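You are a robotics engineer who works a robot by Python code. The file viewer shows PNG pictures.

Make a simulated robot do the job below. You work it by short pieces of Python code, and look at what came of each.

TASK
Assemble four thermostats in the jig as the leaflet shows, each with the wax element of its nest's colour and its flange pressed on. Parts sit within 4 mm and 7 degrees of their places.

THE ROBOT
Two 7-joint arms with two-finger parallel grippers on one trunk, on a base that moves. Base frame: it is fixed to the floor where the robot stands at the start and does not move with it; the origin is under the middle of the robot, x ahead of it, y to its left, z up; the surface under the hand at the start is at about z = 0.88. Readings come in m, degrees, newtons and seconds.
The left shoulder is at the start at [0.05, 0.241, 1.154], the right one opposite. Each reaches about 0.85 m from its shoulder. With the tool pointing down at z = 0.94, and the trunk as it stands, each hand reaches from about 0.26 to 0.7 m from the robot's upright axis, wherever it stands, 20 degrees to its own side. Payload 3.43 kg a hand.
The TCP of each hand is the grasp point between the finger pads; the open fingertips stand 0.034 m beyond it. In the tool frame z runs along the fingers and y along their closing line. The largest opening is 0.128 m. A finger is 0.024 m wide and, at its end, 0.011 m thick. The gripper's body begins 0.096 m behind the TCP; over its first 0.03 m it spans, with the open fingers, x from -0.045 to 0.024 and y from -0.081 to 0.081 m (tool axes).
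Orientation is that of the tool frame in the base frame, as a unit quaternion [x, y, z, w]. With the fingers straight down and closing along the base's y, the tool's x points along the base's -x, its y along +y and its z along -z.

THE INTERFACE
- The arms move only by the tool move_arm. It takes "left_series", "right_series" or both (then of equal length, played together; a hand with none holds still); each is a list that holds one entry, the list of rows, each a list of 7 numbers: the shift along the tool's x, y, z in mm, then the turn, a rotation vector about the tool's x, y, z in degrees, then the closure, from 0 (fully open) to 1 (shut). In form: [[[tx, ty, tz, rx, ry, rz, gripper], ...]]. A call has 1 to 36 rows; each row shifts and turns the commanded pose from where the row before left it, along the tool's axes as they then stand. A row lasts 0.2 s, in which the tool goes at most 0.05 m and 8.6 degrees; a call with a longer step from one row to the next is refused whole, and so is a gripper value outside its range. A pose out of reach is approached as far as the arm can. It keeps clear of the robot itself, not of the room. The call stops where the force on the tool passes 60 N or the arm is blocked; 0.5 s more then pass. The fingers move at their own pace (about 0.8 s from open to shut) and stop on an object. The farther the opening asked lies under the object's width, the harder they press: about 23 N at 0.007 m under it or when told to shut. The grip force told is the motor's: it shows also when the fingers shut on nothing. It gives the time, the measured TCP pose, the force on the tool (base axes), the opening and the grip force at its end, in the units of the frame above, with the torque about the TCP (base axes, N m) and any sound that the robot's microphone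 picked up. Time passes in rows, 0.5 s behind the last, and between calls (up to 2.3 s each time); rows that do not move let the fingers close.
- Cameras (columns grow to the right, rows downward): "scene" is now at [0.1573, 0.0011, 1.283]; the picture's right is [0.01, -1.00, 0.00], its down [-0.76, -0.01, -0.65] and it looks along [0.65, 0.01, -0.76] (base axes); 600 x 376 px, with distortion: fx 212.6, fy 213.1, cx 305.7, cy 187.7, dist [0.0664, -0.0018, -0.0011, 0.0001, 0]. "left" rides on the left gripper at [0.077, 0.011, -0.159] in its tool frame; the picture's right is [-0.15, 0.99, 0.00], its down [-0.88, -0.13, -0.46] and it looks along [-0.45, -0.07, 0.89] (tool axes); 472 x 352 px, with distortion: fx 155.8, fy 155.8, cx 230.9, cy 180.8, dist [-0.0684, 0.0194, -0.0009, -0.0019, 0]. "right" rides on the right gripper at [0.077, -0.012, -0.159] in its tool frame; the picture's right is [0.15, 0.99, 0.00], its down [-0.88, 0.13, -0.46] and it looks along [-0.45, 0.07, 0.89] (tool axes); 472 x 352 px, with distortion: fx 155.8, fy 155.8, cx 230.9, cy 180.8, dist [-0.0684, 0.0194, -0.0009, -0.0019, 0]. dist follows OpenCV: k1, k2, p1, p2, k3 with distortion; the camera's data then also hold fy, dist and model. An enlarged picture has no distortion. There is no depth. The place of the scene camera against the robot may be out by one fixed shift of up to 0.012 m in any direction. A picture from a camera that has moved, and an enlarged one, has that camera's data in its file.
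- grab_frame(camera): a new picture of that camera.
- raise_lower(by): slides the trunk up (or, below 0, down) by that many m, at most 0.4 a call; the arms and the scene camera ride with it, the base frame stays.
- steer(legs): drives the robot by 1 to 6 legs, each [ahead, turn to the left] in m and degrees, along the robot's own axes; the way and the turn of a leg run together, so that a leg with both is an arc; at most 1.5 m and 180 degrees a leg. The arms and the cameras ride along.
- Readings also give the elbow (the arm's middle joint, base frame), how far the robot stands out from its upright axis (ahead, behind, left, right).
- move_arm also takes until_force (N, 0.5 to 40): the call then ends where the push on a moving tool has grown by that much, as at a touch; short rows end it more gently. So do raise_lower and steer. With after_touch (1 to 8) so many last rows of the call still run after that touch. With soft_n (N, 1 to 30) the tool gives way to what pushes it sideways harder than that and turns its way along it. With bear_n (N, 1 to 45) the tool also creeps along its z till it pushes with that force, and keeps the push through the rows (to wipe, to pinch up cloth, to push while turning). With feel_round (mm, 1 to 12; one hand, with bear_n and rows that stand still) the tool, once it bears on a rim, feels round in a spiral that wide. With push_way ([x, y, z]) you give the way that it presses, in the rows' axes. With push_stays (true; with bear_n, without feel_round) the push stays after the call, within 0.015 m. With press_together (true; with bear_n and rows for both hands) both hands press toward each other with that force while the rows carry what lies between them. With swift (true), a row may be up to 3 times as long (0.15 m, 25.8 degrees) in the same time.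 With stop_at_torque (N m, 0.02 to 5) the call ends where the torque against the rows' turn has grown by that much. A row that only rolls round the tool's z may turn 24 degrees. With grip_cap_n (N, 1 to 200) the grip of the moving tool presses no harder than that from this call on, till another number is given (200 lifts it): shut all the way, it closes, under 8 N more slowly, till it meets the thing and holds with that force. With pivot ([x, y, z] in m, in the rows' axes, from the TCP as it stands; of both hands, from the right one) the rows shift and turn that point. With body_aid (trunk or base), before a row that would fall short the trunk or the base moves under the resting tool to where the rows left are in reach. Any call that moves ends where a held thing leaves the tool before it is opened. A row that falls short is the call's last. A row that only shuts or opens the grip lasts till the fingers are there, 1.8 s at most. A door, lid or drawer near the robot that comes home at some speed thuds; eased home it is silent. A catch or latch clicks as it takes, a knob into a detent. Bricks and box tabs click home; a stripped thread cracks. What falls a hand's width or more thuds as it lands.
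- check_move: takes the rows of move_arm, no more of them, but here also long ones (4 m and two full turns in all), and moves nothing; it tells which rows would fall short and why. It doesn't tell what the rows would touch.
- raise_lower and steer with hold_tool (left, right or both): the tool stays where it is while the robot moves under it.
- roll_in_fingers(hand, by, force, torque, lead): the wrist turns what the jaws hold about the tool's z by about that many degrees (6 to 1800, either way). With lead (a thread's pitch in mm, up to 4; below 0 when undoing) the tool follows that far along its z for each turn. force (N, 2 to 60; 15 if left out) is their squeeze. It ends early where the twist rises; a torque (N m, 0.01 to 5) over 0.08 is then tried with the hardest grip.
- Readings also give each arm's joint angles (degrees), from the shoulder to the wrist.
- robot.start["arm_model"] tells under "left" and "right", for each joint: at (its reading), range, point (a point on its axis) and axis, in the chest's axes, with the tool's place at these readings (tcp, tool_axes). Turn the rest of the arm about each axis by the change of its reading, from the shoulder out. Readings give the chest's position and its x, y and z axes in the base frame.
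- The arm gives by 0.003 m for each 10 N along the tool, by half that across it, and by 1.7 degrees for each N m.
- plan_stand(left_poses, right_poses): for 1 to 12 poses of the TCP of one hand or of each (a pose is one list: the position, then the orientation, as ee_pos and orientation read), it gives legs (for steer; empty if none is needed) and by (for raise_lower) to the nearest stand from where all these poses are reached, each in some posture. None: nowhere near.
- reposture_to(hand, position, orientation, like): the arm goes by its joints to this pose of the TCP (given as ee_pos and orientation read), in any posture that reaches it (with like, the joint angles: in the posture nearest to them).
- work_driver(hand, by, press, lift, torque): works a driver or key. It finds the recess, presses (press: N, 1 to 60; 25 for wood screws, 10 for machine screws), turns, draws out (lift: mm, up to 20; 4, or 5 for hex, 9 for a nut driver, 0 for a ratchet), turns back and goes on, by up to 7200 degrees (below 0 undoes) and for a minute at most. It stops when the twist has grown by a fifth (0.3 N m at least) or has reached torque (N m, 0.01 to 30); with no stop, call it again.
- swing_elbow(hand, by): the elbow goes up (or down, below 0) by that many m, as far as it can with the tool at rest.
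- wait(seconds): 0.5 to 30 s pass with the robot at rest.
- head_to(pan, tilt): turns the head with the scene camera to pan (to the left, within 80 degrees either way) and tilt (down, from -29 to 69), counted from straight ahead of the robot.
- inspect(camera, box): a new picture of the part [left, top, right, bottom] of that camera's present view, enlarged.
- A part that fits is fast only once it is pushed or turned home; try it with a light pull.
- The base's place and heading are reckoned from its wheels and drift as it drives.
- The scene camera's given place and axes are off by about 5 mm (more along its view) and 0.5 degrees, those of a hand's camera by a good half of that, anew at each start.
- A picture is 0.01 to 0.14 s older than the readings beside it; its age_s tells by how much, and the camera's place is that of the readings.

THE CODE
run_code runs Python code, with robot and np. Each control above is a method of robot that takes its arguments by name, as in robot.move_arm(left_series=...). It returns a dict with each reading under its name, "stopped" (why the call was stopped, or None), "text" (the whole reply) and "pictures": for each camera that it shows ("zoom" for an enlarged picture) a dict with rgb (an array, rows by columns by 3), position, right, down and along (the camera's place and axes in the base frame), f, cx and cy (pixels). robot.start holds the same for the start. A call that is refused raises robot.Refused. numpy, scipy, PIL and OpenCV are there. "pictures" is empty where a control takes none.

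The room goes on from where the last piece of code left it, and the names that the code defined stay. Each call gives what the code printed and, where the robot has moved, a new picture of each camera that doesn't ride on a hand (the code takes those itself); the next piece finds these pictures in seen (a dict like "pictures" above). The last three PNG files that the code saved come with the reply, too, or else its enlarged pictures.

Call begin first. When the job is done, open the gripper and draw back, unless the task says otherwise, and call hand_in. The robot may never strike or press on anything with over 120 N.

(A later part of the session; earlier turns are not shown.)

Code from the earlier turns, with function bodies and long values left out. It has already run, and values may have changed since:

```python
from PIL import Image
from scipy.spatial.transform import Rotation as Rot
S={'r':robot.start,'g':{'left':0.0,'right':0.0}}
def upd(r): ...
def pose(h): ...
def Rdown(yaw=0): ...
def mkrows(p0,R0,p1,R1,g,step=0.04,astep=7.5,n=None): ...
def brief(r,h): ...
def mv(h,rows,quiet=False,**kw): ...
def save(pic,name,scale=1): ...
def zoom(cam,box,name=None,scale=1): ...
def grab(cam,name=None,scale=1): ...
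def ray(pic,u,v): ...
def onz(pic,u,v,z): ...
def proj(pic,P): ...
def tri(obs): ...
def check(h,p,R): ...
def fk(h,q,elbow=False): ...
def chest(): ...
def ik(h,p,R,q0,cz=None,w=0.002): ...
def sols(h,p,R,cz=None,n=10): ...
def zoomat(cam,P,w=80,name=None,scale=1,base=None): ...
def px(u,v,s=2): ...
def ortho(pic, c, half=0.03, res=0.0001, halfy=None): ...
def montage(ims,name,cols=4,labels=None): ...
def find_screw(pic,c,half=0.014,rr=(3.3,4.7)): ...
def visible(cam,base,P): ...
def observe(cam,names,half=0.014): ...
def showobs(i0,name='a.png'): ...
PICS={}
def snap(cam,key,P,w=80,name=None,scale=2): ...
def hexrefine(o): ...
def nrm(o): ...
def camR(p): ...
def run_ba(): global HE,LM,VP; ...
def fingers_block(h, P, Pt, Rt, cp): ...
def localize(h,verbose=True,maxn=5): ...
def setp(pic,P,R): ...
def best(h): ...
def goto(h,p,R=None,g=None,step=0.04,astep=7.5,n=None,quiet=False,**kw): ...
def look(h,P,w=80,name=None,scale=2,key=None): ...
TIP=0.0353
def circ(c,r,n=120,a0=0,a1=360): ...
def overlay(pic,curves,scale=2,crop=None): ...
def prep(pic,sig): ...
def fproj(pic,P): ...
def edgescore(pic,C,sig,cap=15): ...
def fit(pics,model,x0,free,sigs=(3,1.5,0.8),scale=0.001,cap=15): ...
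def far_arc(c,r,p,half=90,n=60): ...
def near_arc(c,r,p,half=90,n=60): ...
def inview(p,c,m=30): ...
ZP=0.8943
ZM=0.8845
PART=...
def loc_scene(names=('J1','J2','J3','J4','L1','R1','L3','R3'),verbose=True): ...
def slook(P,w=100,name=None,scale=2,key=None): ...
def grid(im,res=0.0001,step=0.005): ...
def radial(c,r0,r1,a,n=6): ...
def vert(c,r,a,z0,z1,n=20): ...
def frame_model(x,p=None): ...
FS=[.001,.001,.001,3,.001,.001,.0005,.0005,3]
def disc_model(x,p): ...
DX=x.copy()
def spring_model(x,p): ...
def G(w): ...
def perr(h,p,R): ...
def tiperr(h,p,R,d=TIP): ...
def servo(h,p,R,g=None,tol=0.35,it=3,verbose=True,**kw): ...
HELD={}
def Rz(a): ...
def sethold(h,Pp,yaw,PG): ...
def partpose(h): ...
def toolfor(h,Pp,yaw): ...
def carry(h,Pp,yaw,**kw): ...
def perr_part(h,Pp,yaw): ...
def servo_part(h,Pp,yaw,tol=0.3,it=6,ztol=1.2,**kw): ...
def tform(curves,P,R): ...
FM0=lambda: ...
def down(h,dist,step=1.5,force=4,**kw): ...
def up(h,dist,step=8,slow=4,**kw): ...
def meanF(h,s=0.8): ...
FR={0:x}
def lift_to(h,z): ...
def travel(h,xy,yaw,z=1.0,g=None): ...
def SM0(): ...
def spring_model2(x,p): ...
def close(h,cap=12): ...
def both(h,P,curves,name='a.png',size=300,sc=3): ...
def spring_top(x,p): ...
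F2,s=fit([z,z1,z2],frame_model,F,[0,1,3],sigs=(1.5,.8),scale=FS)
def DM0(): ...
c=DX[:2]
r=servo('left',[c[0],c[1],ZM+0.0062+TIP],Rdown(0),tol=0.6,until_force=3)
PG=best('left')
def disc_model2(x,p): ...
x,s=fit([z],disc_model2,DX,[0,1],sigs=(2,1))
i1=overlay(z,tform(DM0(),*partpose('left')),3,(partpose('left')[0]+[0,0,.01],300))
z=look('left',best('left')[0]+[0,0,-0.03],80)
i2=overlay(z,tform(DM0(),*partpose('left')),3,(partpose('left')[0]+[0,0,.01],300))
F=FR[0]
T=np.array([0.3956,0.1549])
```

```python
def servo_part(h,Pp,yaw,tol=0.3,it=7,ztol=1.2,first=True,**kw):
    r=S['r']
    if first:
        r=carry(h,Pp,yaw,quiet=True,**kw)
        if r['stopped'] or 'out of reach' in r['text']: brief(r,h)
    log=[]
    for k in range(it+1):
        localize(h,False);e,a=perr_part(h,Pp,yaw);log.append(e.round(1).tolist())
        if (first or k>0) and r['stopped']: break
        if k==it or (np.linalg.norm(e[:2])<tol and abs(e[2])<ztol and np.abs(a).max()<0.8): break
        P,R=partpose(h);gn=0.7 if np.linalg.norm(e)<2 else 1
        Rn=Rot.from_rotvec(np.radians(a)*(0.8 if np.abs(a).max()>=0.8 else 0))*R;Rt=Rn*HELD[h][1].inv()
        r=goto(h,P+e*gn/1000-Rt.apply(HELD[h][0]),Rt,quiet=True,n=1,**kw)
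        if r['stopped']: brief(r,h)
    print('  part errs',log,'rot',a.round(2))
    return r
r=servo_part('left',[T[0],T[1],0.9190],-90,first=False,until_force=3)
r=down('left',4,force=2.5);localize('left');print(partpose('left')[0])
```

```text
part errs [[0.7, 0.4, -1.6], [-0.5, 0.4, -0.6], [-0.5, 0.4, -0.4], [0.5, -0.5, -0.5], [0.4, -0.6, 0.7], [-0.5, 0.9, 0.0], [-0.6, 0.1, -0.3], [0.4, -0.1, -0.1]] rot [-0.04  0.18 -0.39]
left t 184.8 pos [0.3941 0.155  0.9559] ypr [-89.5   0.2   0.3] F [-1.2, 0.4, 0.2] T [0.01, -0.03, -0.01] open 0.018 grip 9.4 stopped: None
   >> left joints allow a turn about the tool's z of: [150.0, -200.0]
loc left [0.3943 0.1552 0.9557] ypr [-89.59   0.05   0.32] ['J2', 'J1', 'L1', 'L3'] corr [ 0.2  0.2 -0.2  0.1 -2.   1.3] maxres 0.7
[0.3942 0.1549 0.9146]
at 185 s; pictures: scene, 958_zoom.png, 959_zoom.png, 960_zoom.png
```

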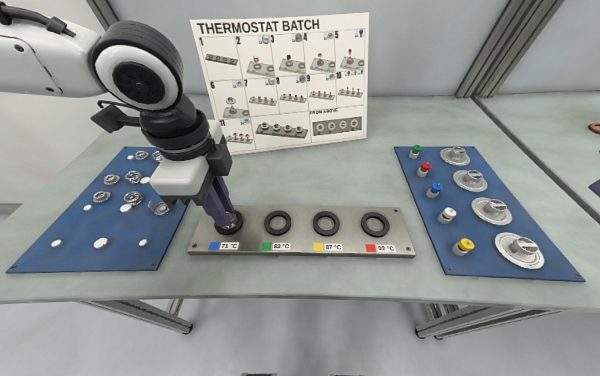

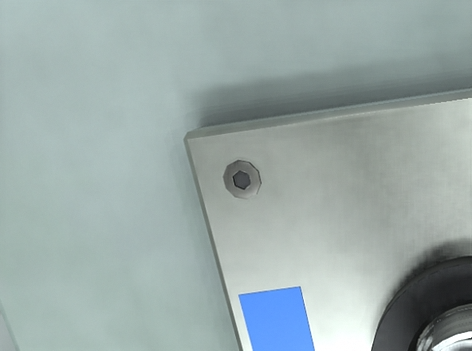

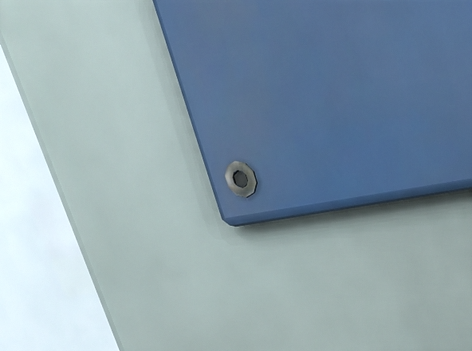

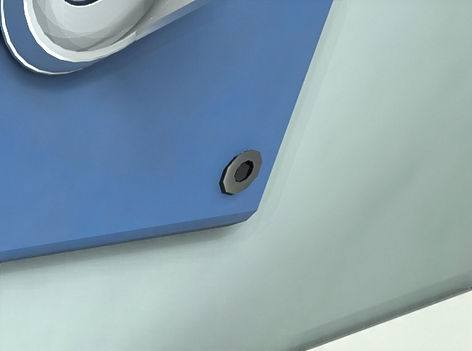

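```python
r=servo_part('left',[T[0],T[1],0.9143],-90,first=False,tol=0.45,until_force=3)
r=down('left',6,force=2.5);meanF('left');localize('left');print(partpose('left')[0])
both('left',[F[0],F[1],.92],tform(DM0(),*partpose('left'))+frame_model(F));
```

```text
part errs [[1.4, -0.0, -0.3], [-0.2, -0.3, -0.3]] rot [ 0.    0.19 -0.4 ]
left t 187.0 pos [0.3958 0.1569 0.9512] ypr [-89.5   0.2   0.3] F [0.0, -0.4, 1.1] T [0.01, -0.02, -0.03] open 0.018 grip 9.4 stopped: stopped in row 4 (left hand): the force on the tool changed by as much as was asked; the commanded pose now lies on the row's line, as far along as the tool got
   >> left joints allow a turn about the tool's z of: [150.0, -200.0] | stopped in row 4 (left hand): the force on the tool changed by as much as was asked; the commanded pose now lies on the row's line, as far along as the tool got
['left_force: [1.3, 0.0, 0.8]', 'left_mean force: [-0.12, -0.07, 0.61]']
loc left [0.3957 0.1554 0.9511] ypr [-89.58   0.11   0.29] ['J2', 'J1', 'L1', 'L3'] corr [-0.1 -1.5 -0.1  0.7 -0.9  1.2] maxres 0.2
[0.3956 0.1551 0.91  ]
scene [ 0.1663 -0.0046  1.2827] ['J1', 'J3', 'J4', 'L1', 'R1', 'R3'] [ 0.1 -0.   0.  -0.5  0.1 -0.2] 0.3
at 188 s; pictures: scene, a.png
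```

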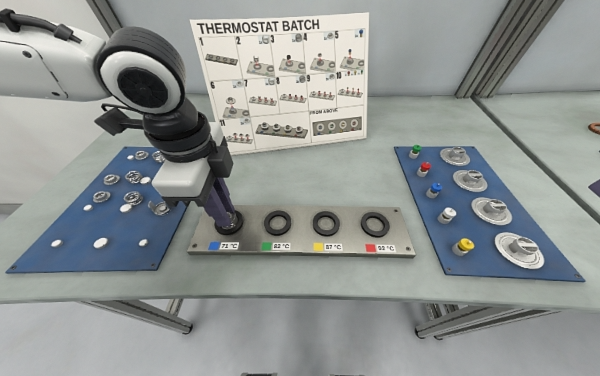

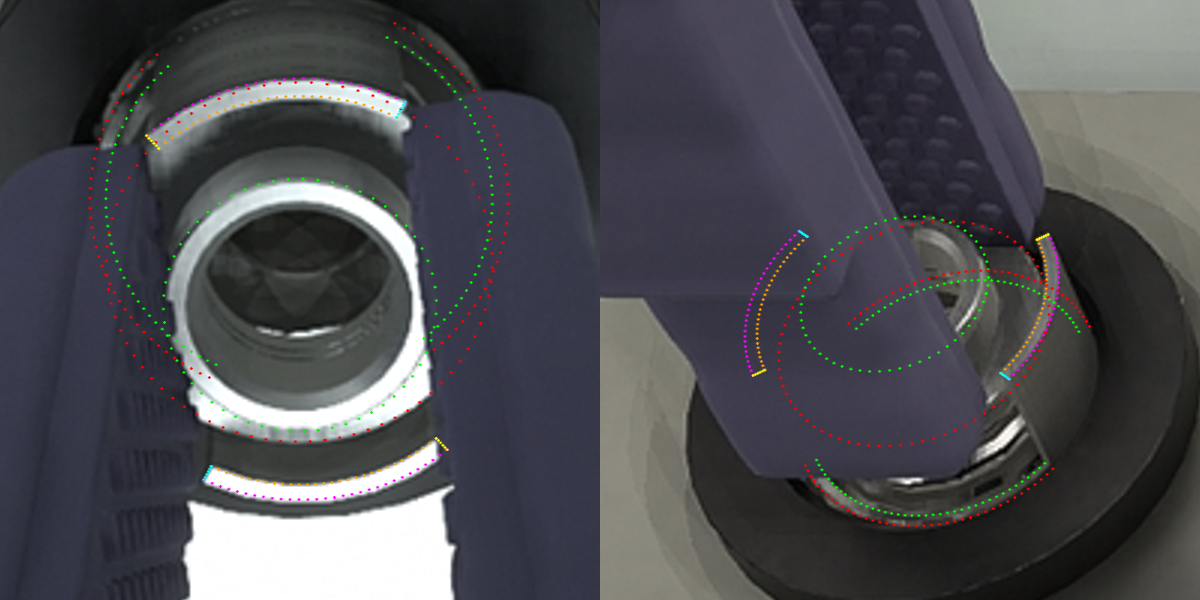

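```python
r=mv('left',[[0,0,0,0,0,0,G(0.030)]])
r=up('left',40)
z=look('left',[F[0],F[1],.915],80)
goto('left',[0.39,0.19,0.995],Rdown(0),g=G(0.10),quiet=True)
z1=look('left',[F[0],F[1],.915],80);z2=slook([F[0],F[1],.915],100)
def disc_top(x,p):
    cx,cy,z0,hp,rp,hc,rc=x
    return [circ([cx,cy,z0+hc],rc,80),circ([cx,cy,z0+hc-.0012],.0076,60),circ([cx,cy,z0+hp],rp,30,-45,45),circ([cx,cy,z0+hp],rp,30,135,225)]
x,s=fit([z,z1,z2],disc_top,[T[0],T[1],.910]+list(DX[3:]),[0,1,2],sigs=(1.5,.8));print(x,s)
F2,s=fit([z,z1,z2],frame_model,F,[0,1,3],sigs=(1.5,.8),scale=FS);print(F2,s)
DS={0:x};FR[0]=F2
montage([overlay(p,disc_top(x,p)+frame_model(F2)[:2]+frame_model(F2)[6:8],3,(np.array([F[0],F[1],.912]),230)) for p in (z,z1,z2)],'a.png',3)
```

```text
left t 188.6 pos [0.3958 0.1569 0.9512] ypr [-89.5   0.2   0.3] F [-0.4, -0.7, 0.7] T [-0.02, -0.01, 0.02] open 0.0304 grip 0.0 stopped: None
   >> left joints allow a turn about the tool's z of: [150.0, -200.0]
left t 190.3 pos [0.3958 0.1564 0.9902] ypr [-89.5  -0.    0.3] F [0.4, 0.2, -0.3] T [-0.03, 0.0, 0.03] open 0.0304 grip 0.0 stopped: None
   >> left joints allow a turn about the tool's z of: [150.0, -210.0]
loc left [0.3959 0.1553 0.9904] ypr [-89.56   0.01   0.43] ['J2', 'J1', 'L1', 'L3'] corr [ 0.1 -1.1  0.2 -1.8  0.2  0.8] maxres 0.7
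loc left [0.3893 0.1917 0.9961] ypr [-0.31 -0.05  0.12] ['J2', 'J1', 'L1', 'L2', 'J4'] corr [-0.8 -0.4 -0.2 -0.1 -2.8  3.4] maxres 1.2
scene [ 0.1661 -0.0046  1.2827] ['J1', 'J2', 'J3', 'J4', 'L1', 'R1', 'R3'] [ 0.  -0.1 -0.1 -0.2 -0.1 -0.1] 0.4
[0.3955 0.1553 0.9107 0.0039 0.0147 0.0118 0.0101] 15.55786987292874
[ 0.3958  0.155   0.8943  0.0065  0.0057  0.025   0.0169  0.0156 33.8874] 48.919745666277365
at 193 s; pictures: scene, a.png
```

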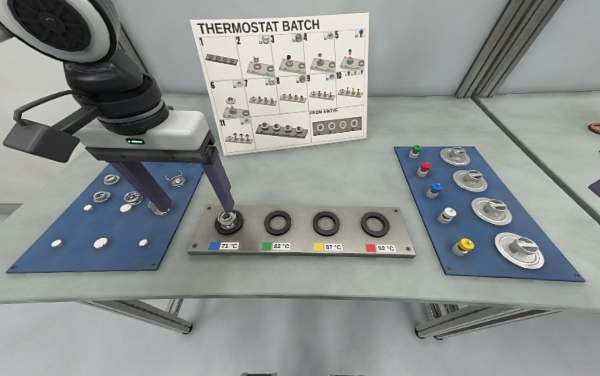

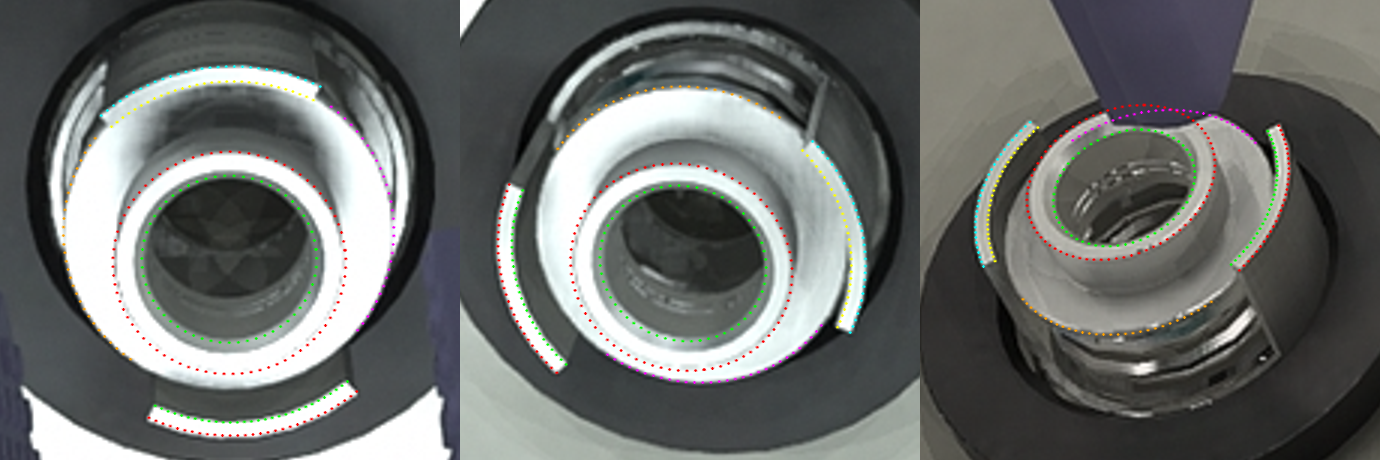

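```python
def park(h):
    s=1 if h=='left' else -1
    lift_to(h,1.02)
    return goto(h,[0.38,s*0.43,1.05],Rdown(0),quiet=True)
park('left')
goto('right',[0.424,-0.094,1.0],Rdown(0),g=1.0,grip_cap_n=15)
servo('right',[0.424,-0.094,0.94],Rdown(0),tol=1.5,it=1,until_force=3)
r=down('right',16,step=1,force=3)
meanF('right');P,R=localize('right');print('TIP right',P[2]-ZP)
r=mv('right',[[0,0,1,0,0,0,1]]+[[0,0,0,0,0,0,1]]*3);P,R=localize('right');print('TIP right',P[2]-ZP)
look('right',P+[0,0,-0.03],80,'a.png')
up('right',70)
```

```text
right t 198.0 pos [ 0.421  -0.0919  0.9978] ypr [0.  0.1 0.1] F [0.5, 0.4, -0.1] T [0.03, 0.0, -0.03] open 0.059 grip 0.1 stopped: None
   >> right joints allow a turn about the tool's z of: [100.0, -240.0]
  servo err [-0.1   0.64 -2.81] [0.1  0.22 0.03]
  servo err [-1.47  0.93 -0.12] [ 0.08 -0.33  0.13]
right t 204.2 pos [ 0.4257 -0.0953  0.9301] ypr [-0.1  0.1 -0.1] F [0.3, -0.7, 0.3] T [0.0, 0.02, 0.03] open 0.0002 grip 0.0 stopped: stopped in row 11 (right hand): the force on the tool changed by as much as was asked; the commanded pose now lies on the row's line, as far along as the tool got
   >> right joints allow a turn about the tool's z of: [100.0, -240.0] | stopped in row 11 (right hand): the force on the tool changed by as much as was asked; the commanded pose now lies on the row's line, as far along as the tool got
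['right_force: [0.5, 0.3, 0.9]', 'right_mean force: [-0.08, -0.09, 0.31]']
loc right [ 0.4258 -0.0946  0.9301] ypr [-0.08  0.22 -0.09] ['J4', 'J3', 'R1', 'J2'] corr [-0.   0.7 -0.  -0.3  1.8 -0.7] maxres 0.8
TIP right 0.03575658693427086
right t 205.9 pos [ 0.4257 -0.0955  0.93  ] ypr [0.  0.1 0. ] F [0.6, 2.3, 2.7] T [0.08, -0.04, 0.04] open 0.0005 grip 0.9 stopped: None
   >> right joints allow a turn about the tool's z of: [100.0, -240.0]
loc right [ 0.4257 -0.0949  0.93  ] ypr [-0.02  0.18  0.03] ['J4', 'J3', 'R1', 'J2'] corr [ 0.   0.6 -0.  -0.6  1.2  0.3] maxres 0.7
TIP right 0.03569407503288269
right t 208.6 pos [ 0.4253 -0.095   0.9988] ypr [-0.1  0.1 -0.1] F [0.1, 0.3, -0.2] T [0.0, -0.03, -0.01] open 0.0001 grip 0.1 stopped: None
   >> right joints allow a turn about the tool's z of: [100.0, -240.0]
at 209 s; pictures: scene, a.png
```

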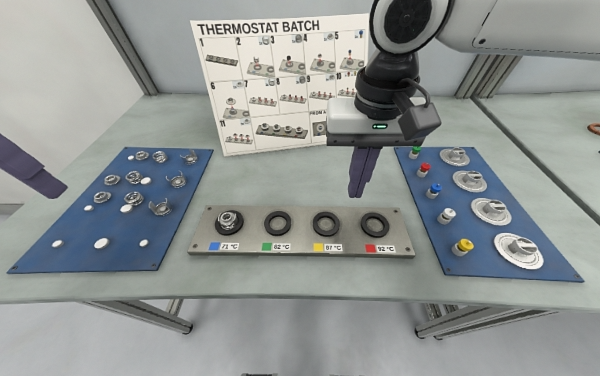

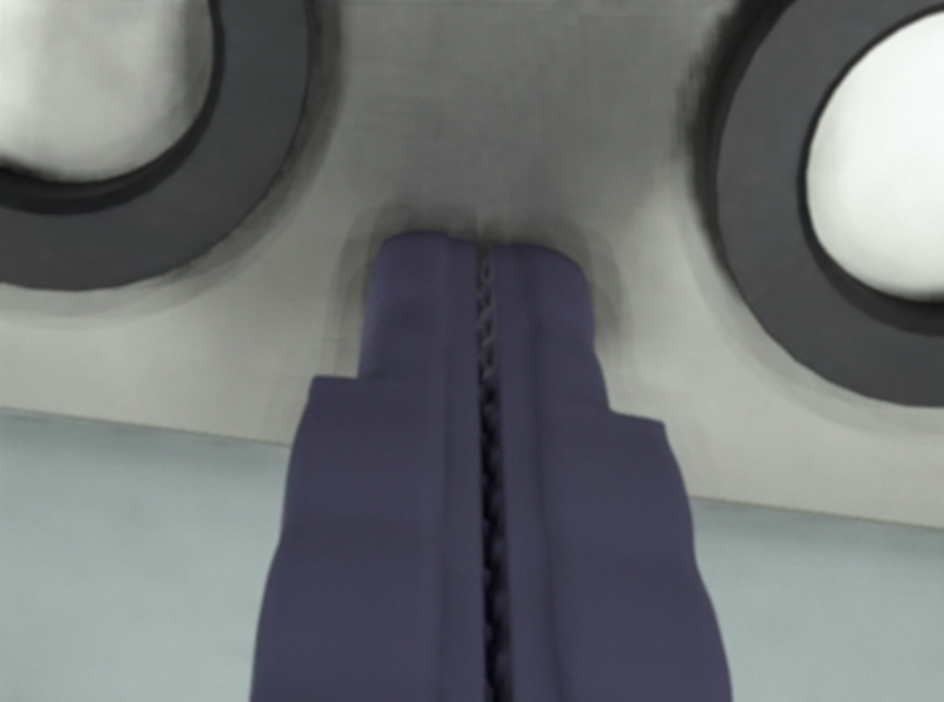

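```python
TIP=0.0355
mv('right',[[0,0,0,0,0,0,0]],quiet=True)
ims=[ortho(p,[.486,-.365,.8845],0.19,0.0004,0.12)[0] for p in PICS['full'] if p['cam']=='right' and p['t']==71.5]
montage(ims,'a.png',1)
```

```text
at 210 s; pictures: scene, a.png
```

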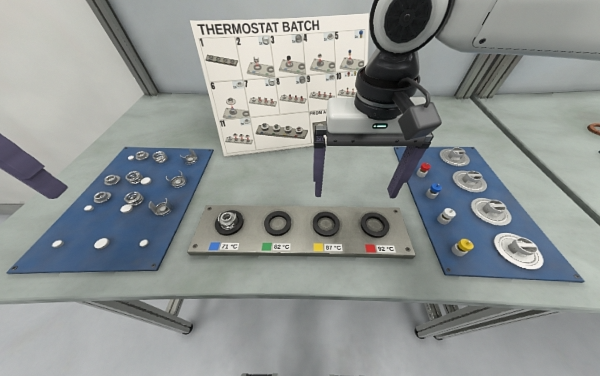

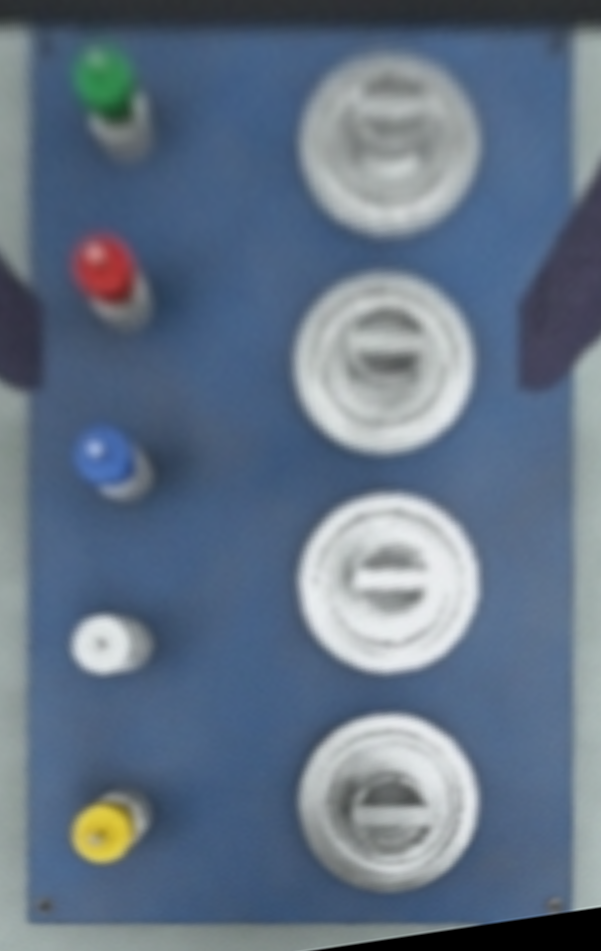

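```python
PART.update(ey=[.350,-.296,.905],ew=[.418,-.296,.905],eb=[.486,-.296,.905],er=[.554,-.296,.905],eg=[.622,-.296,.905],g1=[.355,-.400,.895],g2=[.443,-.400,.895],g3=[.531,-.399,.895],g4=[.618,-.400,.895])
for k in ['ey','eb','er','eg','g1','g2','g3','g4']: slook(PART[k],key=k)
for p,yaw,ks in [([0.37,-0.40,0.99],0,['g1','g2','ey']),([0.42,-0.35,0.99],90,['g1','g2','ey','eb']),([0.56,-0.33,0.99],0,['eb','er','eg','g2','g3','g4']),([0.486,-0.296,0.99],0,['eb','er','g2'])]:
    goto('right',p,Rdown(yaw),g=0.0,quiet=True)
    localize('right')
    for k in ks: look('right',PART[k],80,key=k)
ims=[]
for zz in [0.898,0.914]:
    for p in PICS['eb']: ims.append(grid(ortho(p,[.486,-.296,zz],0.022,0.000125)[0],0.000125))
montage(ims,'a.png',4)
montage([p['rgb'] for p in PICS['g1']+PICS['g2'][:3]],'b.png',3)
```

```text
scene [ 0.1662 -0.0049  1.2843] ['J1', 'J2', 'J3', 'J4', 'L1', 'R1', 'L3', 'R3'] [-0.  -0.3 -0.  -0.1 -0.4  0. ] 0.4
loc right [ 0.3732 -0.4011  0.9905] ypr [-0.02  0.12  0.11] ['R1', 'J3'] corr [ 0.5 -0.3  0.   0.1 -1.9  2.4] maxres 0.6
loc right [ 0.4193 -0.3487  0.9885] ypr [90.03  0.29  0.02] ['R1', 'R2', 'R3', 'R4'] corr [ 0.7 -0.1  0.   1.1  0.8 -0.6] maxres 5.8
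loc right [ 0.5594 -0.3296  0.9917] ypr [-0.06  0.04  0.43] ['R3', 'J4'] corr [-0.5  0.5  0.8  0.6  0.7  1. ] maxres 0.8
loc right [ 0.4872 -0.2973  0.9889] ypr [ 0.15 -0.27 -0.15] ['J4', 'J3', 'R1'] corr [-0.4  0.5 -0.5  0.6 -0.7 -0.7] maxres 0.7
at 219 s; pictures: scene, a.png, b.png
```

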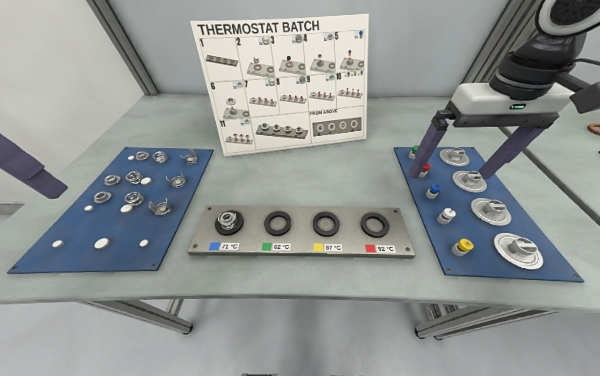

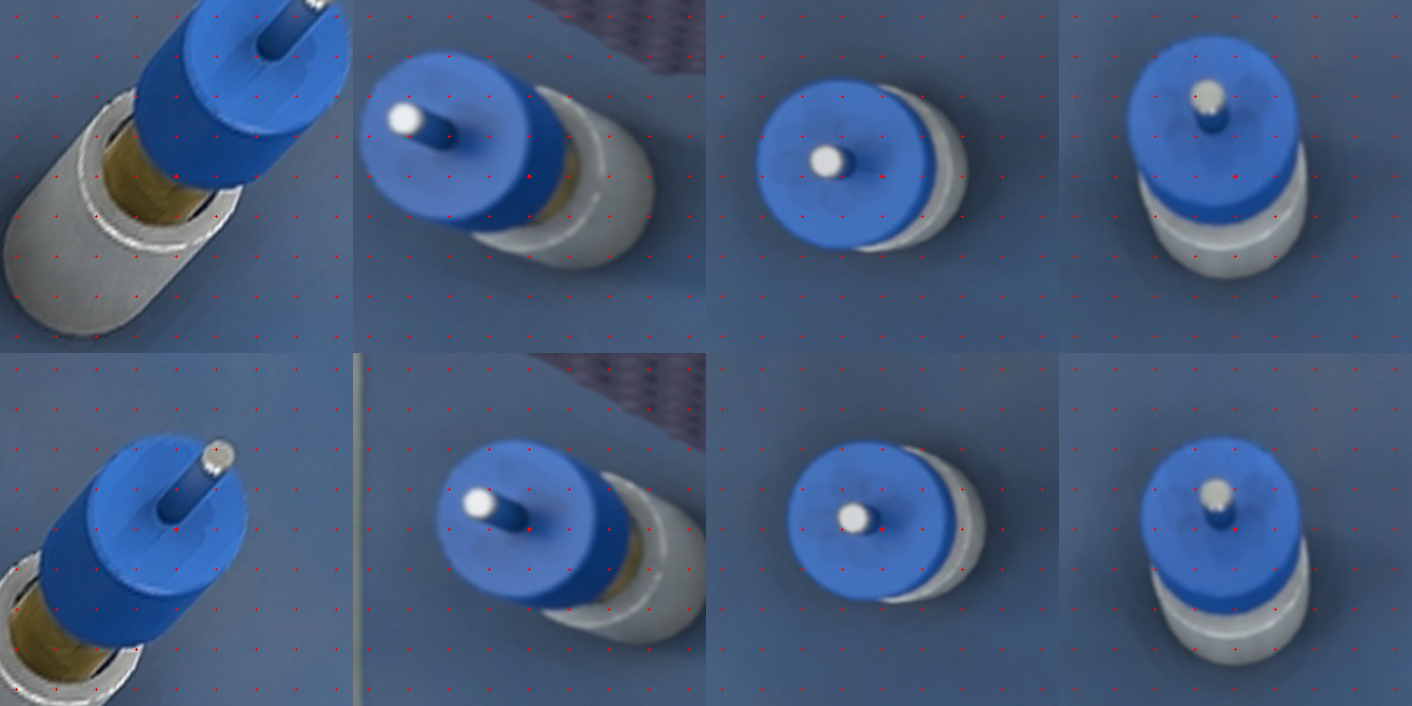

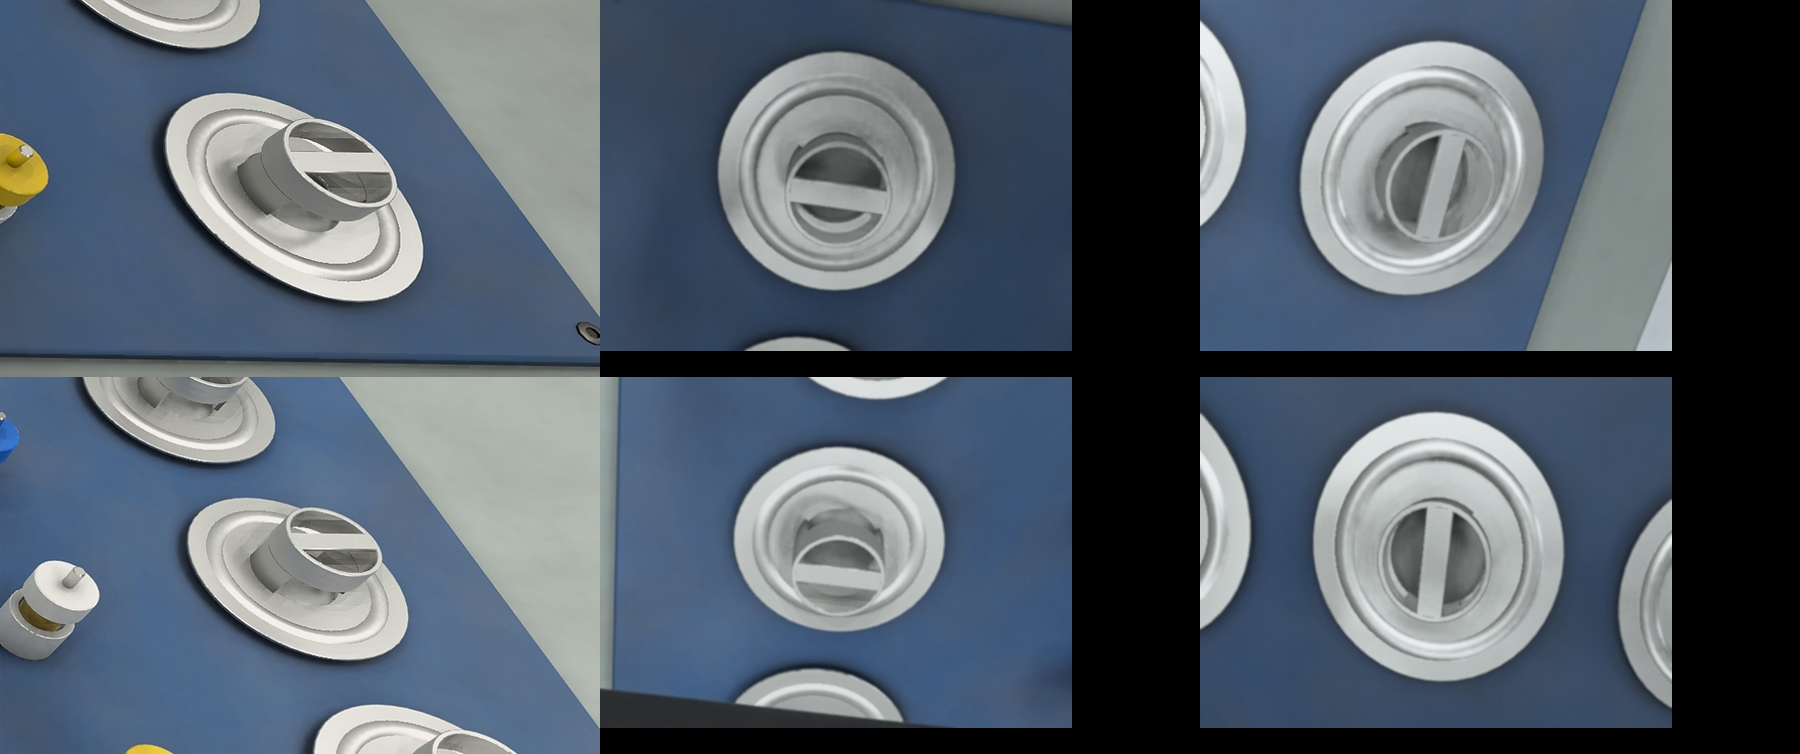

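```python
def elem_model(x,p):
    cx,cy,z0,ht,hb,r,hp=x
    return [circ([cx,cy,z0+ht],r,80),near_arc([cx,cy,z0+hb],r,p,75),circ([cx,cy,z0+hp],.002,30)]
x,s=fit(PICS['eb'],elem_model,[.4872,-.2942,ZM,.030,.022,.010,.037],[0,1,3,4,5,6],sigs=(2,1));print(x,s);EX=x.copy()
montage([overlay(p,elem_model(x,p),3,([x[0],x[1],.905],200)) for p in PICS['eb']],'a.png',4)
def line(a,b,n=30): return np.linspace(a,b,n)
def flange_model(x,p):
    cx,cy,z0,yaw,hp,rp,ht,rt,ri,bw=x
    out=[circ([cx,cy,z0+hp],rp,120),circ([cx,cy,z0+ht],rt,80),circ([cx,cy,z0+ht],ri,30,yaw-60,yaw+60),circ([cx,cy,z0+ht],ri,30,yaw+120,yaw+240)]
    for s in (-1,1):
        out.append(Rz(yaw).apply(line([s*bw,-.011,0],[s*bw,.011,0]))+[cx,cy,z0+ht])
    return out
GS=[.001,.001,.001,4,.001,.001,.001,.001,.001,.001]
x,s=fit(PICS['g1'],lambda x,p:flange_model(x,p)[:1],[.3555,-.3995,ZM,0,.002,.036,.024,.014,.0128,.003],[0,1,4,5],sigs=(4,2,1),scale=GS);print(x,s)
x,s=fit(PICS['g1'],lambda x,p:flange_model(x,p)[1:],x,[6],sigs=(4,2),scale=GS);print(x,s)
x,s=fit(PICS['g1'],lambda x,p:flange_model(x,p)[1:],x,[3,6,7,8,9],sigs=(1.2,.8),scale=GS);print(x,s);GX=x.copy()
montage([overlay(p,flange_model(x,p),2,([x[0],x[1],.893],300)) for p in PICS['g1']],'b.png',3)
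```

```text
[ 0.4872 -0.2943  0.8845  0.0301  0.0216  0.0098  0.038 ] 13.080031289828145
[ 0.3564 -0.3995  0.8845  0.      0.0036  0.0349  0.024   0.014   0.0128
  0.003 ] 4.592321188877424
[ 0.3564 -0.3995  0.8845  0.      0.0036  0.0349  0.0238  0.014   0.0128
  0.003 ] 18.184433304299045
[ 0.3564 -0.3995  0.8845  0.2127  0.0036  0.0349  0.0242  0.0133  0.0133
  0.0033] 16.59053158122534
at 219 s; pictures: a.png, b.png
```

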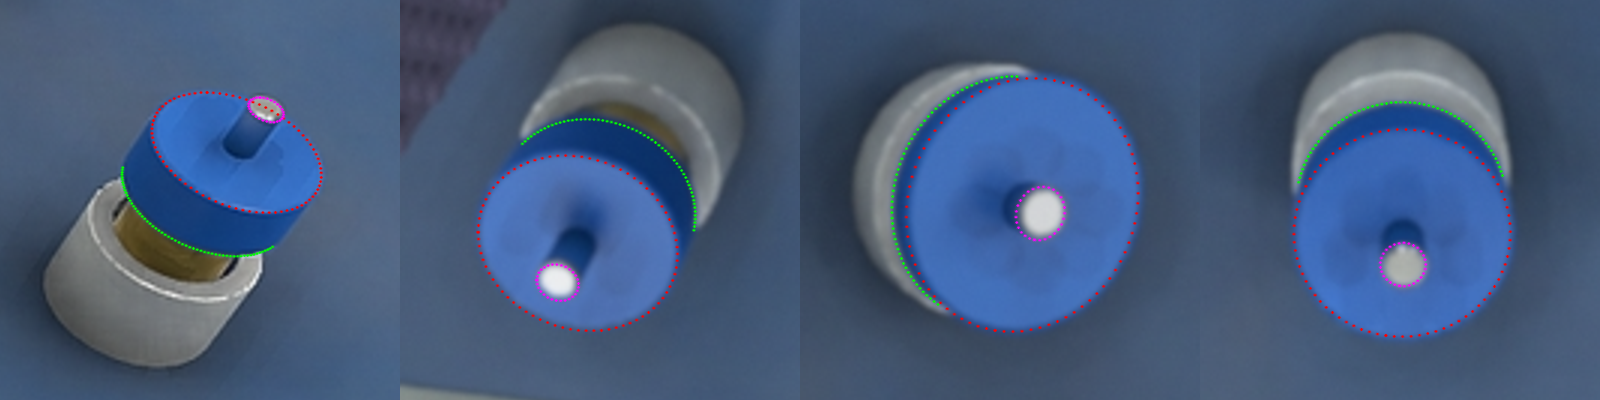

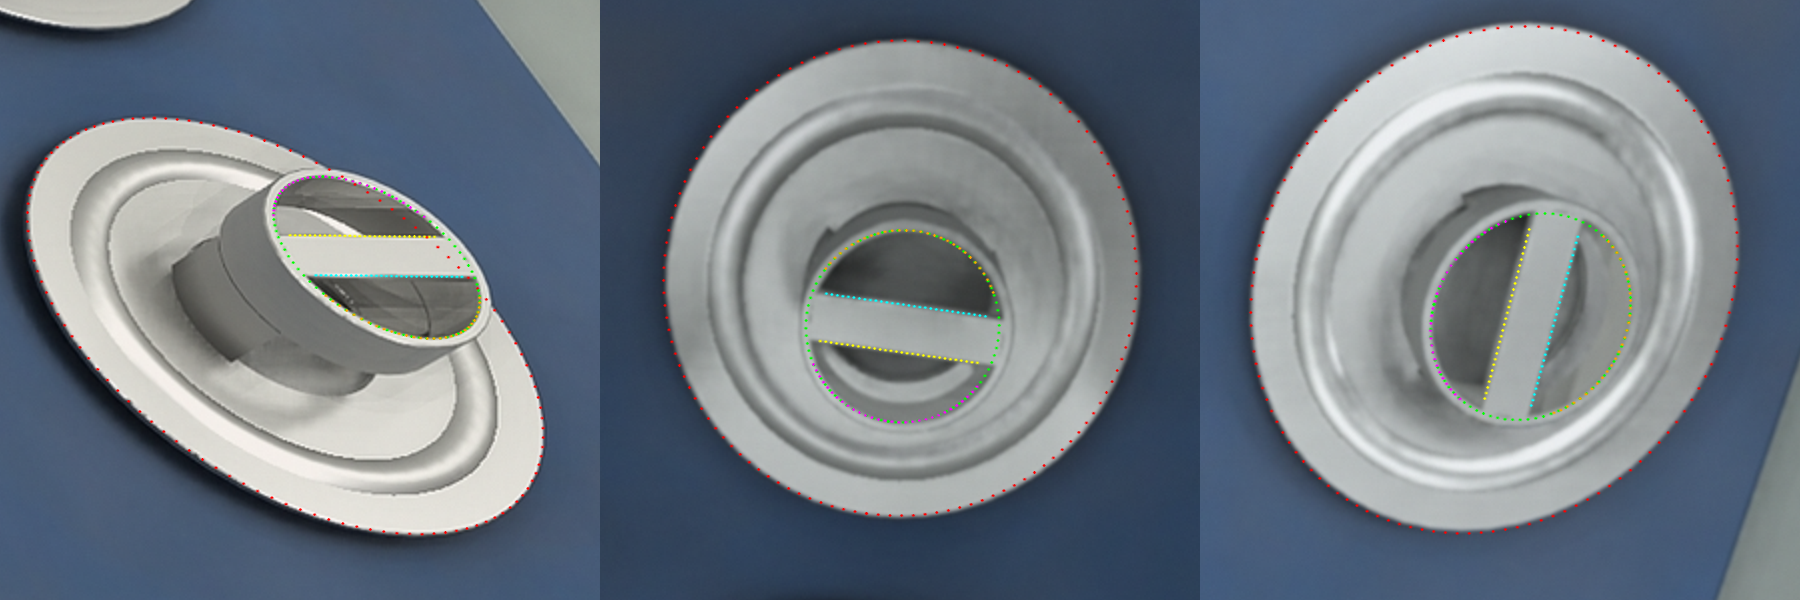

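```python
GX[7]=0.0145
def EM0(): return [circ([0,0,EX[3]],EX[5],60),circ([0,0,EX[4]],EX[5],60),circ([0,0,EX[6]],.002,20),circ([0,0,0],.0066,50)]
def servo(h,p,R,g=None,tol=0.5,it=4,ztol=0.8,**kw):
    r=goto(h,p,R,g,quiet=True,**kw);log=[]
    if r['stopped'] or 'out of reach' in r['text']: brief(r,h)
    for k in range(it+1):
        localize(h,False);e=tiperr(h,p,R);a=perr(h,p,R)[1];log.append(e.round(1).tolist())
        if k==it or r['stopped'] or (np.linalg.norm(e[:2])<tol and abs(e[2])<ztol and np.abs(a).max()<0.7): break
        P,Rt=best(h);gn=0.7 if np.linalg.norm(e)<2 else 1
        Rn=Rot.from_rotvec(np.radians(a)*(0.8 if np.abs(a).max()>=0.7 else 0))*Rt
        r=goto(h,P+Rt.apply([0,0,TIP])+e*gn/1000-Rn.apply([0,0,TIP]),Rn,g,quiet=True,n=1,**kw)
        if r['stopped']: brief(r,h)
    print('  servo errs',log,'rot',a.round(2))
    return r
def elem_grip(x,p):
    cx,cy,z0,ht,hb,r,hp=x
    return [far_arc([cx,cy,z0+ht],r,p,55),near_arc([cx,cy,z0+ht],r,p,55),near_arc([cx,cy,z0+hb],r,p,55),circ([cx,cy,z0+hp],.002,30)]
def pick_elem(x0,yaw=0,name='a.png'):
    h='right';c=x0[:2]
    travel(h,c,yaw,0.99,G(0.036))
    servo(h,[c[0],c[1],0.965],Rdown(yaw),tol=1.2,it=1,ztol=3)
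    r=servo(h,[c[0],c[1],x0[2]+0.0229+TIP],Rdown(yaw),tol=0.5,ztol=0.6,until_force=3)
    if r['stopped']: return False
    z=look(h,[c[0],c[1],0.91],80);i0=overlay(z,elem_model(x0,z),3,([c[0],c[1],.91],230))
    close(h,12);PG=best(h)
    z=look(h,[c[0],c[1],0.91],80)
    x,s=fit([z],elem_grip,x0,[0,1],sigs=(2,1));print(x,s,x0)
    sethold(h,x[:3],yaw,PG);print(HELD[h][0])
    i1=overlay(z,tform(EM0(),*partpose(h)),3,(partpose(h)[0]+[0,0,.025],230))
    up(h,55,step=6,slow=16,until_force=6)
    z=look(h,best(h)[0]+[0,0,-0.03],80)
    i2=overlay(z,tform(EM0(),*partpose(h)),3,(partpose(h)[0]+[0,0,.025],230))
    montage([i0,i1,i2],name,3);return True
pick_elem(EX)
```

```text
servo errs [[-0.4, -1.2, -0.1], [0.2, -0.6, -0.0]] rot [-0.06  0.09 -0.16]
  servo errs [[0.1, 1.0, 2.0], [-0.1, -0.2, 0.3]] rot [-0.08 -0.03  0.37]
right t 226.7 pos [ 0.4871 -0.2932  0.9424] ypr [-0.3  0.   0. ] F [-0.1, 0.4, 0.4] T [-0.02, 0.0, 0.02] open 0.0187 grip 10.6 stopped: None
   >> right joints allow a turn about the tool's z of: [130.0, -210.0]
loc right [ 0.4873 -0.2939  0.9428] ypr [-0.36  0.03  0.1 ] ['J4', 'J3'] corr [ 0.2 -0.7  0.4 -1.7  0.6  0.2] maxres 0.6
[ 0.4873 -0.2938  0.8845  0.0301  0.0216  0.0098  0.038 ] 2.792150680091579 [ 0.4872 -0.2943  0.8845  0.0301  0.0216  0.0098  0.038 ]
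[-0.0001  0.0001  0.0583]
right t 230.2 pos [ 0.4855 -0.2946  0.9988] ypr [-0.3  0.   0.1] F [0.0, -0.7, -0.4] T [-0.01, -0.02, 0.04] open 0.0187 grip 10.9 stopped: None
   >> right joints allow a turn about the tool's z of: [130.0, -210.0]
loc right [ 0.486  -0.2945  0.999 ] ypr [-0.4   0.04  0.15] ['J4', 'J3', 'R1'] corr [ 0.5  0.1  0.2 -0.6  0.7  1. ] maxres 0.5
at 230 s; pictures: scene, a.png
```

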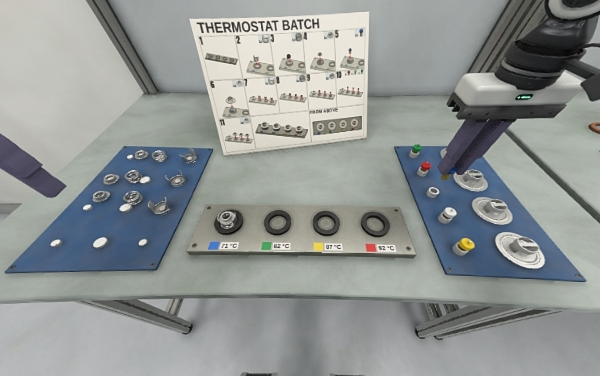

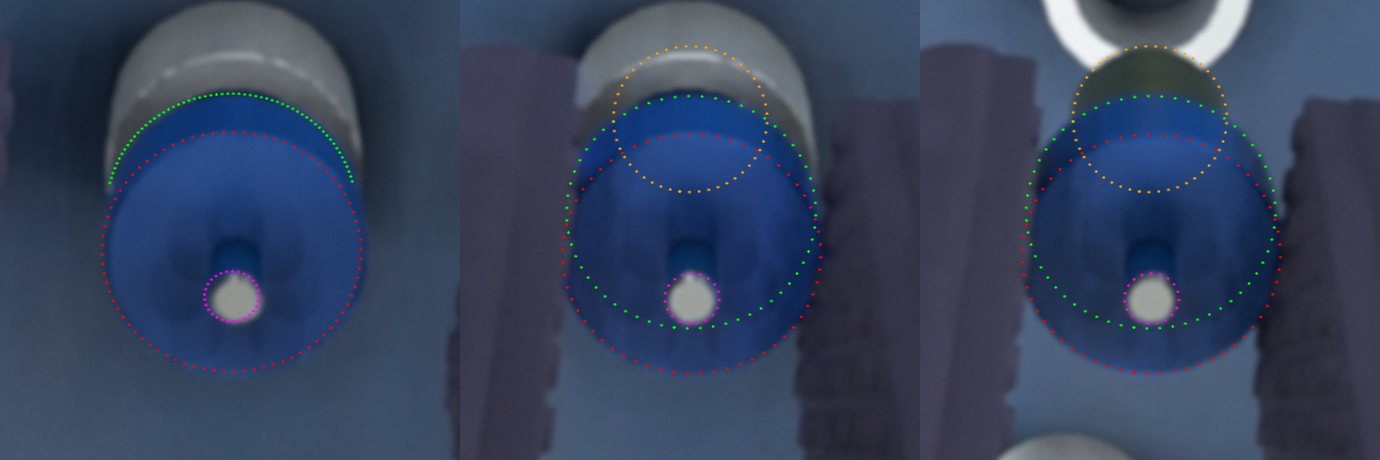

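```python
D=DS[0]
carry('right',[0.42,-0.1,0.955],0,quiet=True)
carry('right',[D[0],D[1],0.95],0)
servo_part('right',[D[0],D[1],0.9255],0,tol=0.4,until_force=3)
both('right',[D[0],D[1],.932],tform(EM0(),*partpose('right'))+tform(DM0(),D[:3],Rz(0)));
```

```text
right t 233.8 pos [0.3958 0.1544 1.0076] ypr [-0.3  0.   0. ] F [-0.5, 0.0, 0.4] T [0.01, -0.03, 0.02] open 0.0187 grip 10.9 stopped: None
   >> right joints allow a turn about the tool's z of: [90.0, -250.0]
  part errs [[0.8, 0.3, -0.1], [0.7, 0.2, -0.2], [0.7, 0.2, -0.3], [-0.4, 0.2, -0.5], [-0.3, 0.1, -0.2]] rot [-0.1  -0.01  0.05]
scene [ 0.1663 -0.0046  1.2825] ['J1', 'J3', 'J4', 'L1', 'R1', 'R3'] [ 0.1 -0.   0.  -0.4  0.1 -0.2] 0.6
at 237 s; pictures: scene, a.png
```

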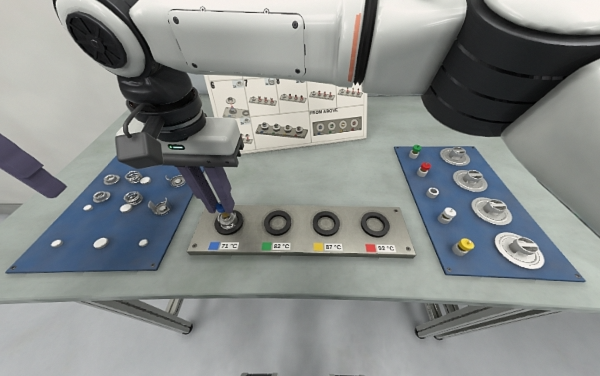

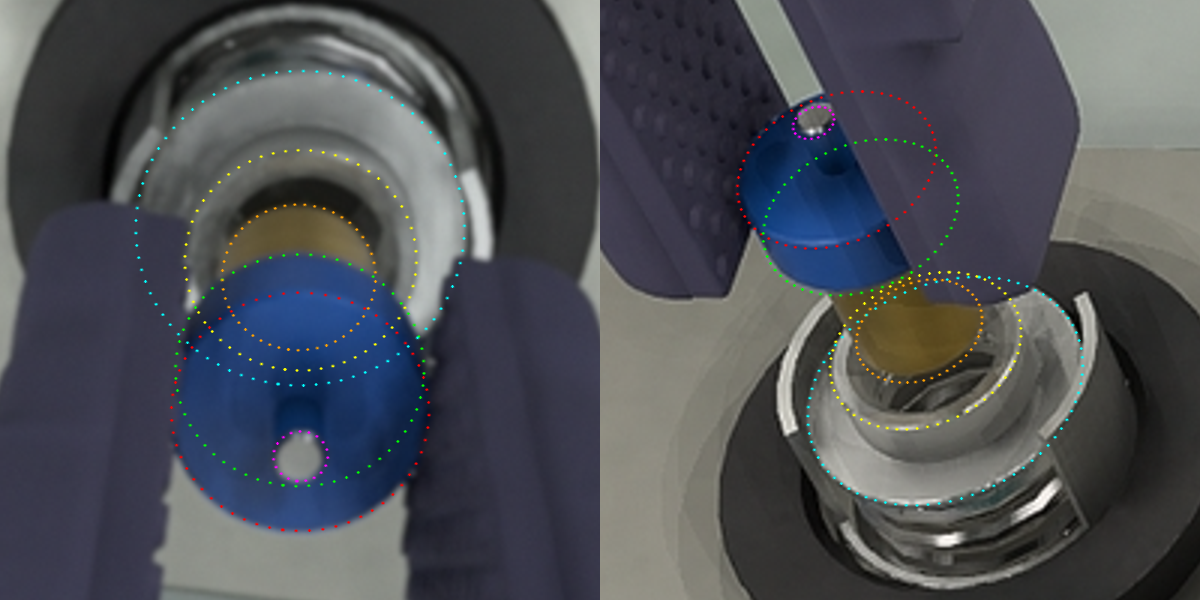

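```python
r=down('right',8,force=3);localize('right');print(partpose('right')[0])
if not r['stopped']:
    r=servo_part('right',[D[0],D[1],0.905],0,tol=0.45,until_force=3)
if not r['stopped']:
    r=down('right',7,force=3)
meanF('right');localize('right');print(partpose('right')[0])
both('right',[D[0],D[1],.925],tform(EM0(),*partpose('right'))+tform(DM0(),D[:3],Rz(0)));
```

```text
right t 238.3 pos [0.3946 0.1558 0.9769] ypr [-0.3  0.   0. ] F [0.0, 0.0, -0.5] T [0.02, -0.04, -0.01] open 0.0187 grip 11.2 stopped: None
   >> right joints allow a turn about the tool's z of: [90.0, -250.0]
loc right [0.3952 0.1551 0.9761] ypr [-0.4   0.05  0.18] ['J1', 'L1', 'L2', 'J4'] corr [ 0.6 -0.7 -0.8 -3.1  0.9  1.1] maxres 1.3
[0.3952 0.1553 0.9178]
  part errs [[0.4, -0.5, -0.3], [0.5, -0.1, -0.1], [-0.6, -0.2, 0.0], [-0.5, -0.2, 0.1], [0.6, 0.7, 0.5], [0.4, 1.0, -0.0], [-0.4, 0.1, -0.2]] rot [-0.   -0.01  0.07]
right t 243.2 pos [0.3959 0.1561 0.96  ] ypr [-0.3  0.   0. ] F [1.0, -0.3, -0.1] T [-0.03, 0.0, -0.01] open 0.0187 grip 11.5 stopped: stopped in row 5 (right hand): the force on the tool changed by as much as was asked; the commanded pose now lies on the row's line, as far along as the tool got
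   >> right joints allow a turn about the tool's z of: [90.0, -250.0] | stopped in row 5 (right hand): the force on the tool changed by as much as was asked; the commanded pose now lies on the row's line, as far along as the tool got
['right_force: [0.2, 0.6, 1.4]', 'right_mean force: [0.18, -0.15, 0.02]']
loc right [0.3959 0.1552 0.9596] ypr [-0.44  0.04  0.07] ['J1', 'L1', 'L2'] corr [ 0.  -0.9 -0.4 -1.2  0.7  1.6] maxres 1.0
[0.396  0.1554 0.9013]
scene [ 0.1662 -0.0046  1.2828] ['J1', 'J3', 'J4', 'L1', 'R1', 'R3'] [ 0.  -0.   0.1 -0.3  0.2 -0.1] 0.4
at 244 s; pictures: scene, a.png
```

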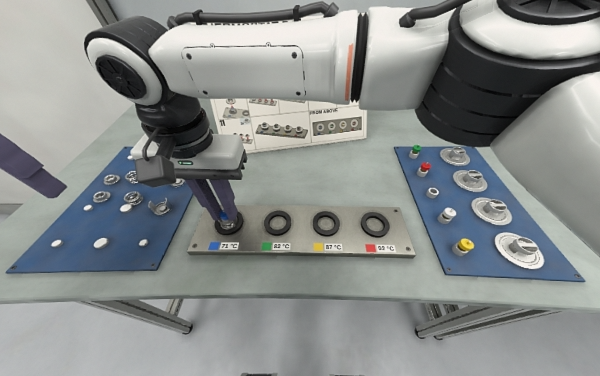

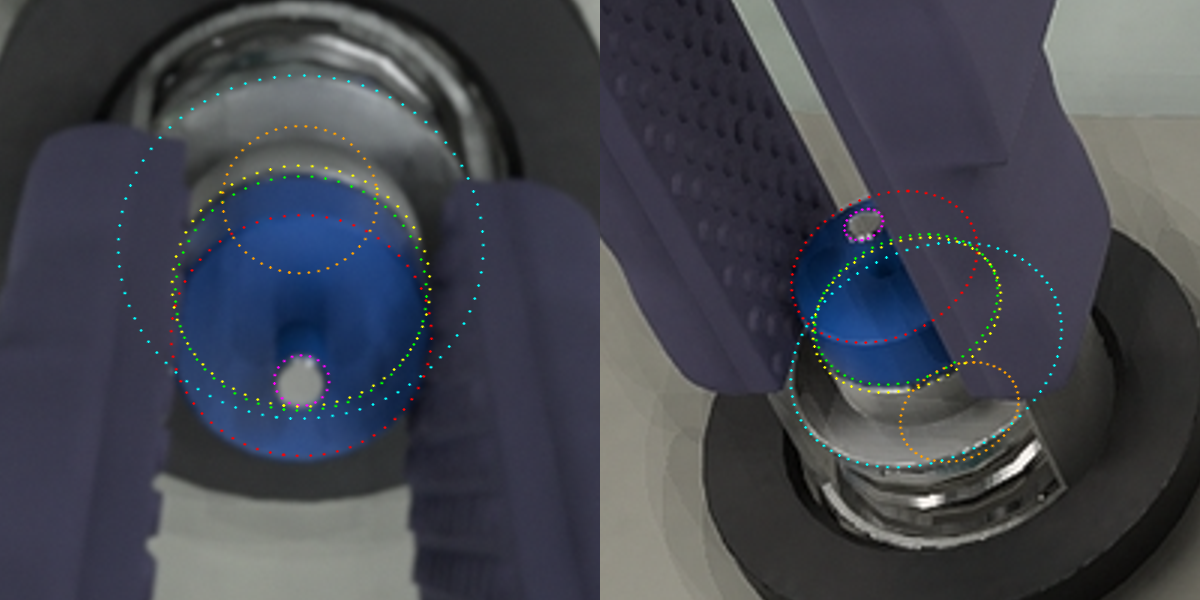

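```python
r=mv('right',[[0,0,0,0,0,0,G(0.034)]])
r=up('right',45)
z=look('right',[D[0],D[1],.925],80);z2=slook([D[0],D[1],.925],100)
x,s=fit([z,z2],elem_model,[D[0],D[1],.901]+list(EX[3:]),[0,1,2],sigs=(1.5,.8));print(x,s)
EL={0:x}
montage([overlay(p,elem_model(x,p)+frame_model(FR[0])[:2]+frame_model(FR[0])[6:8],3,(np.array([D[0],D[1],.92]),300)) for p in (z,z2)],'a.png',2)
```

```text
right t 244.5 pos [0.3959 0.1561 0.96  ] ypr [ 0.1 -0.1  0.2] F [-0.1, -1.3, 0.2] T [-0.03, 0.0, 0.03] open 0.0339 grip 0.1 stopped: None
   >> right joints allow a turn about the tool's z of: [90.0, -250.0]
right t 246.5 pos [0.3969 0.155  1.0037] ypr [ 0.1 -0.1  0.3] F [-0.1, 0.2, -0.6] T [0.0, -0.01, 0.01] open 0.0339 grip 0.1 stopped: None
   >> right joints allow a turn about the tool's z of: [90.0, -250.0]
loc right [0.3966 0.1555 1.0029] ypr [0.1  0.09 0.21] ['J1', 'L1', 'J4', 'L2'] corr [-0.3  0.5 -0.8  2.3  3.5  0.3] maxres 1.2
scene [ 0.1661 -0.0046  1.2828] ['J1', 'J2', 'J3', 'J4', 'L1', 'R1', 'R3'] [ 0.  -0.   0.  -0.1  0.  -0. ] 0.5
[0.396  0.1554 0.9005 0.0301 0.0216 0.0098 0.038 ] 6.08126646630263
at 247 s; pictures: scene, a.png
```

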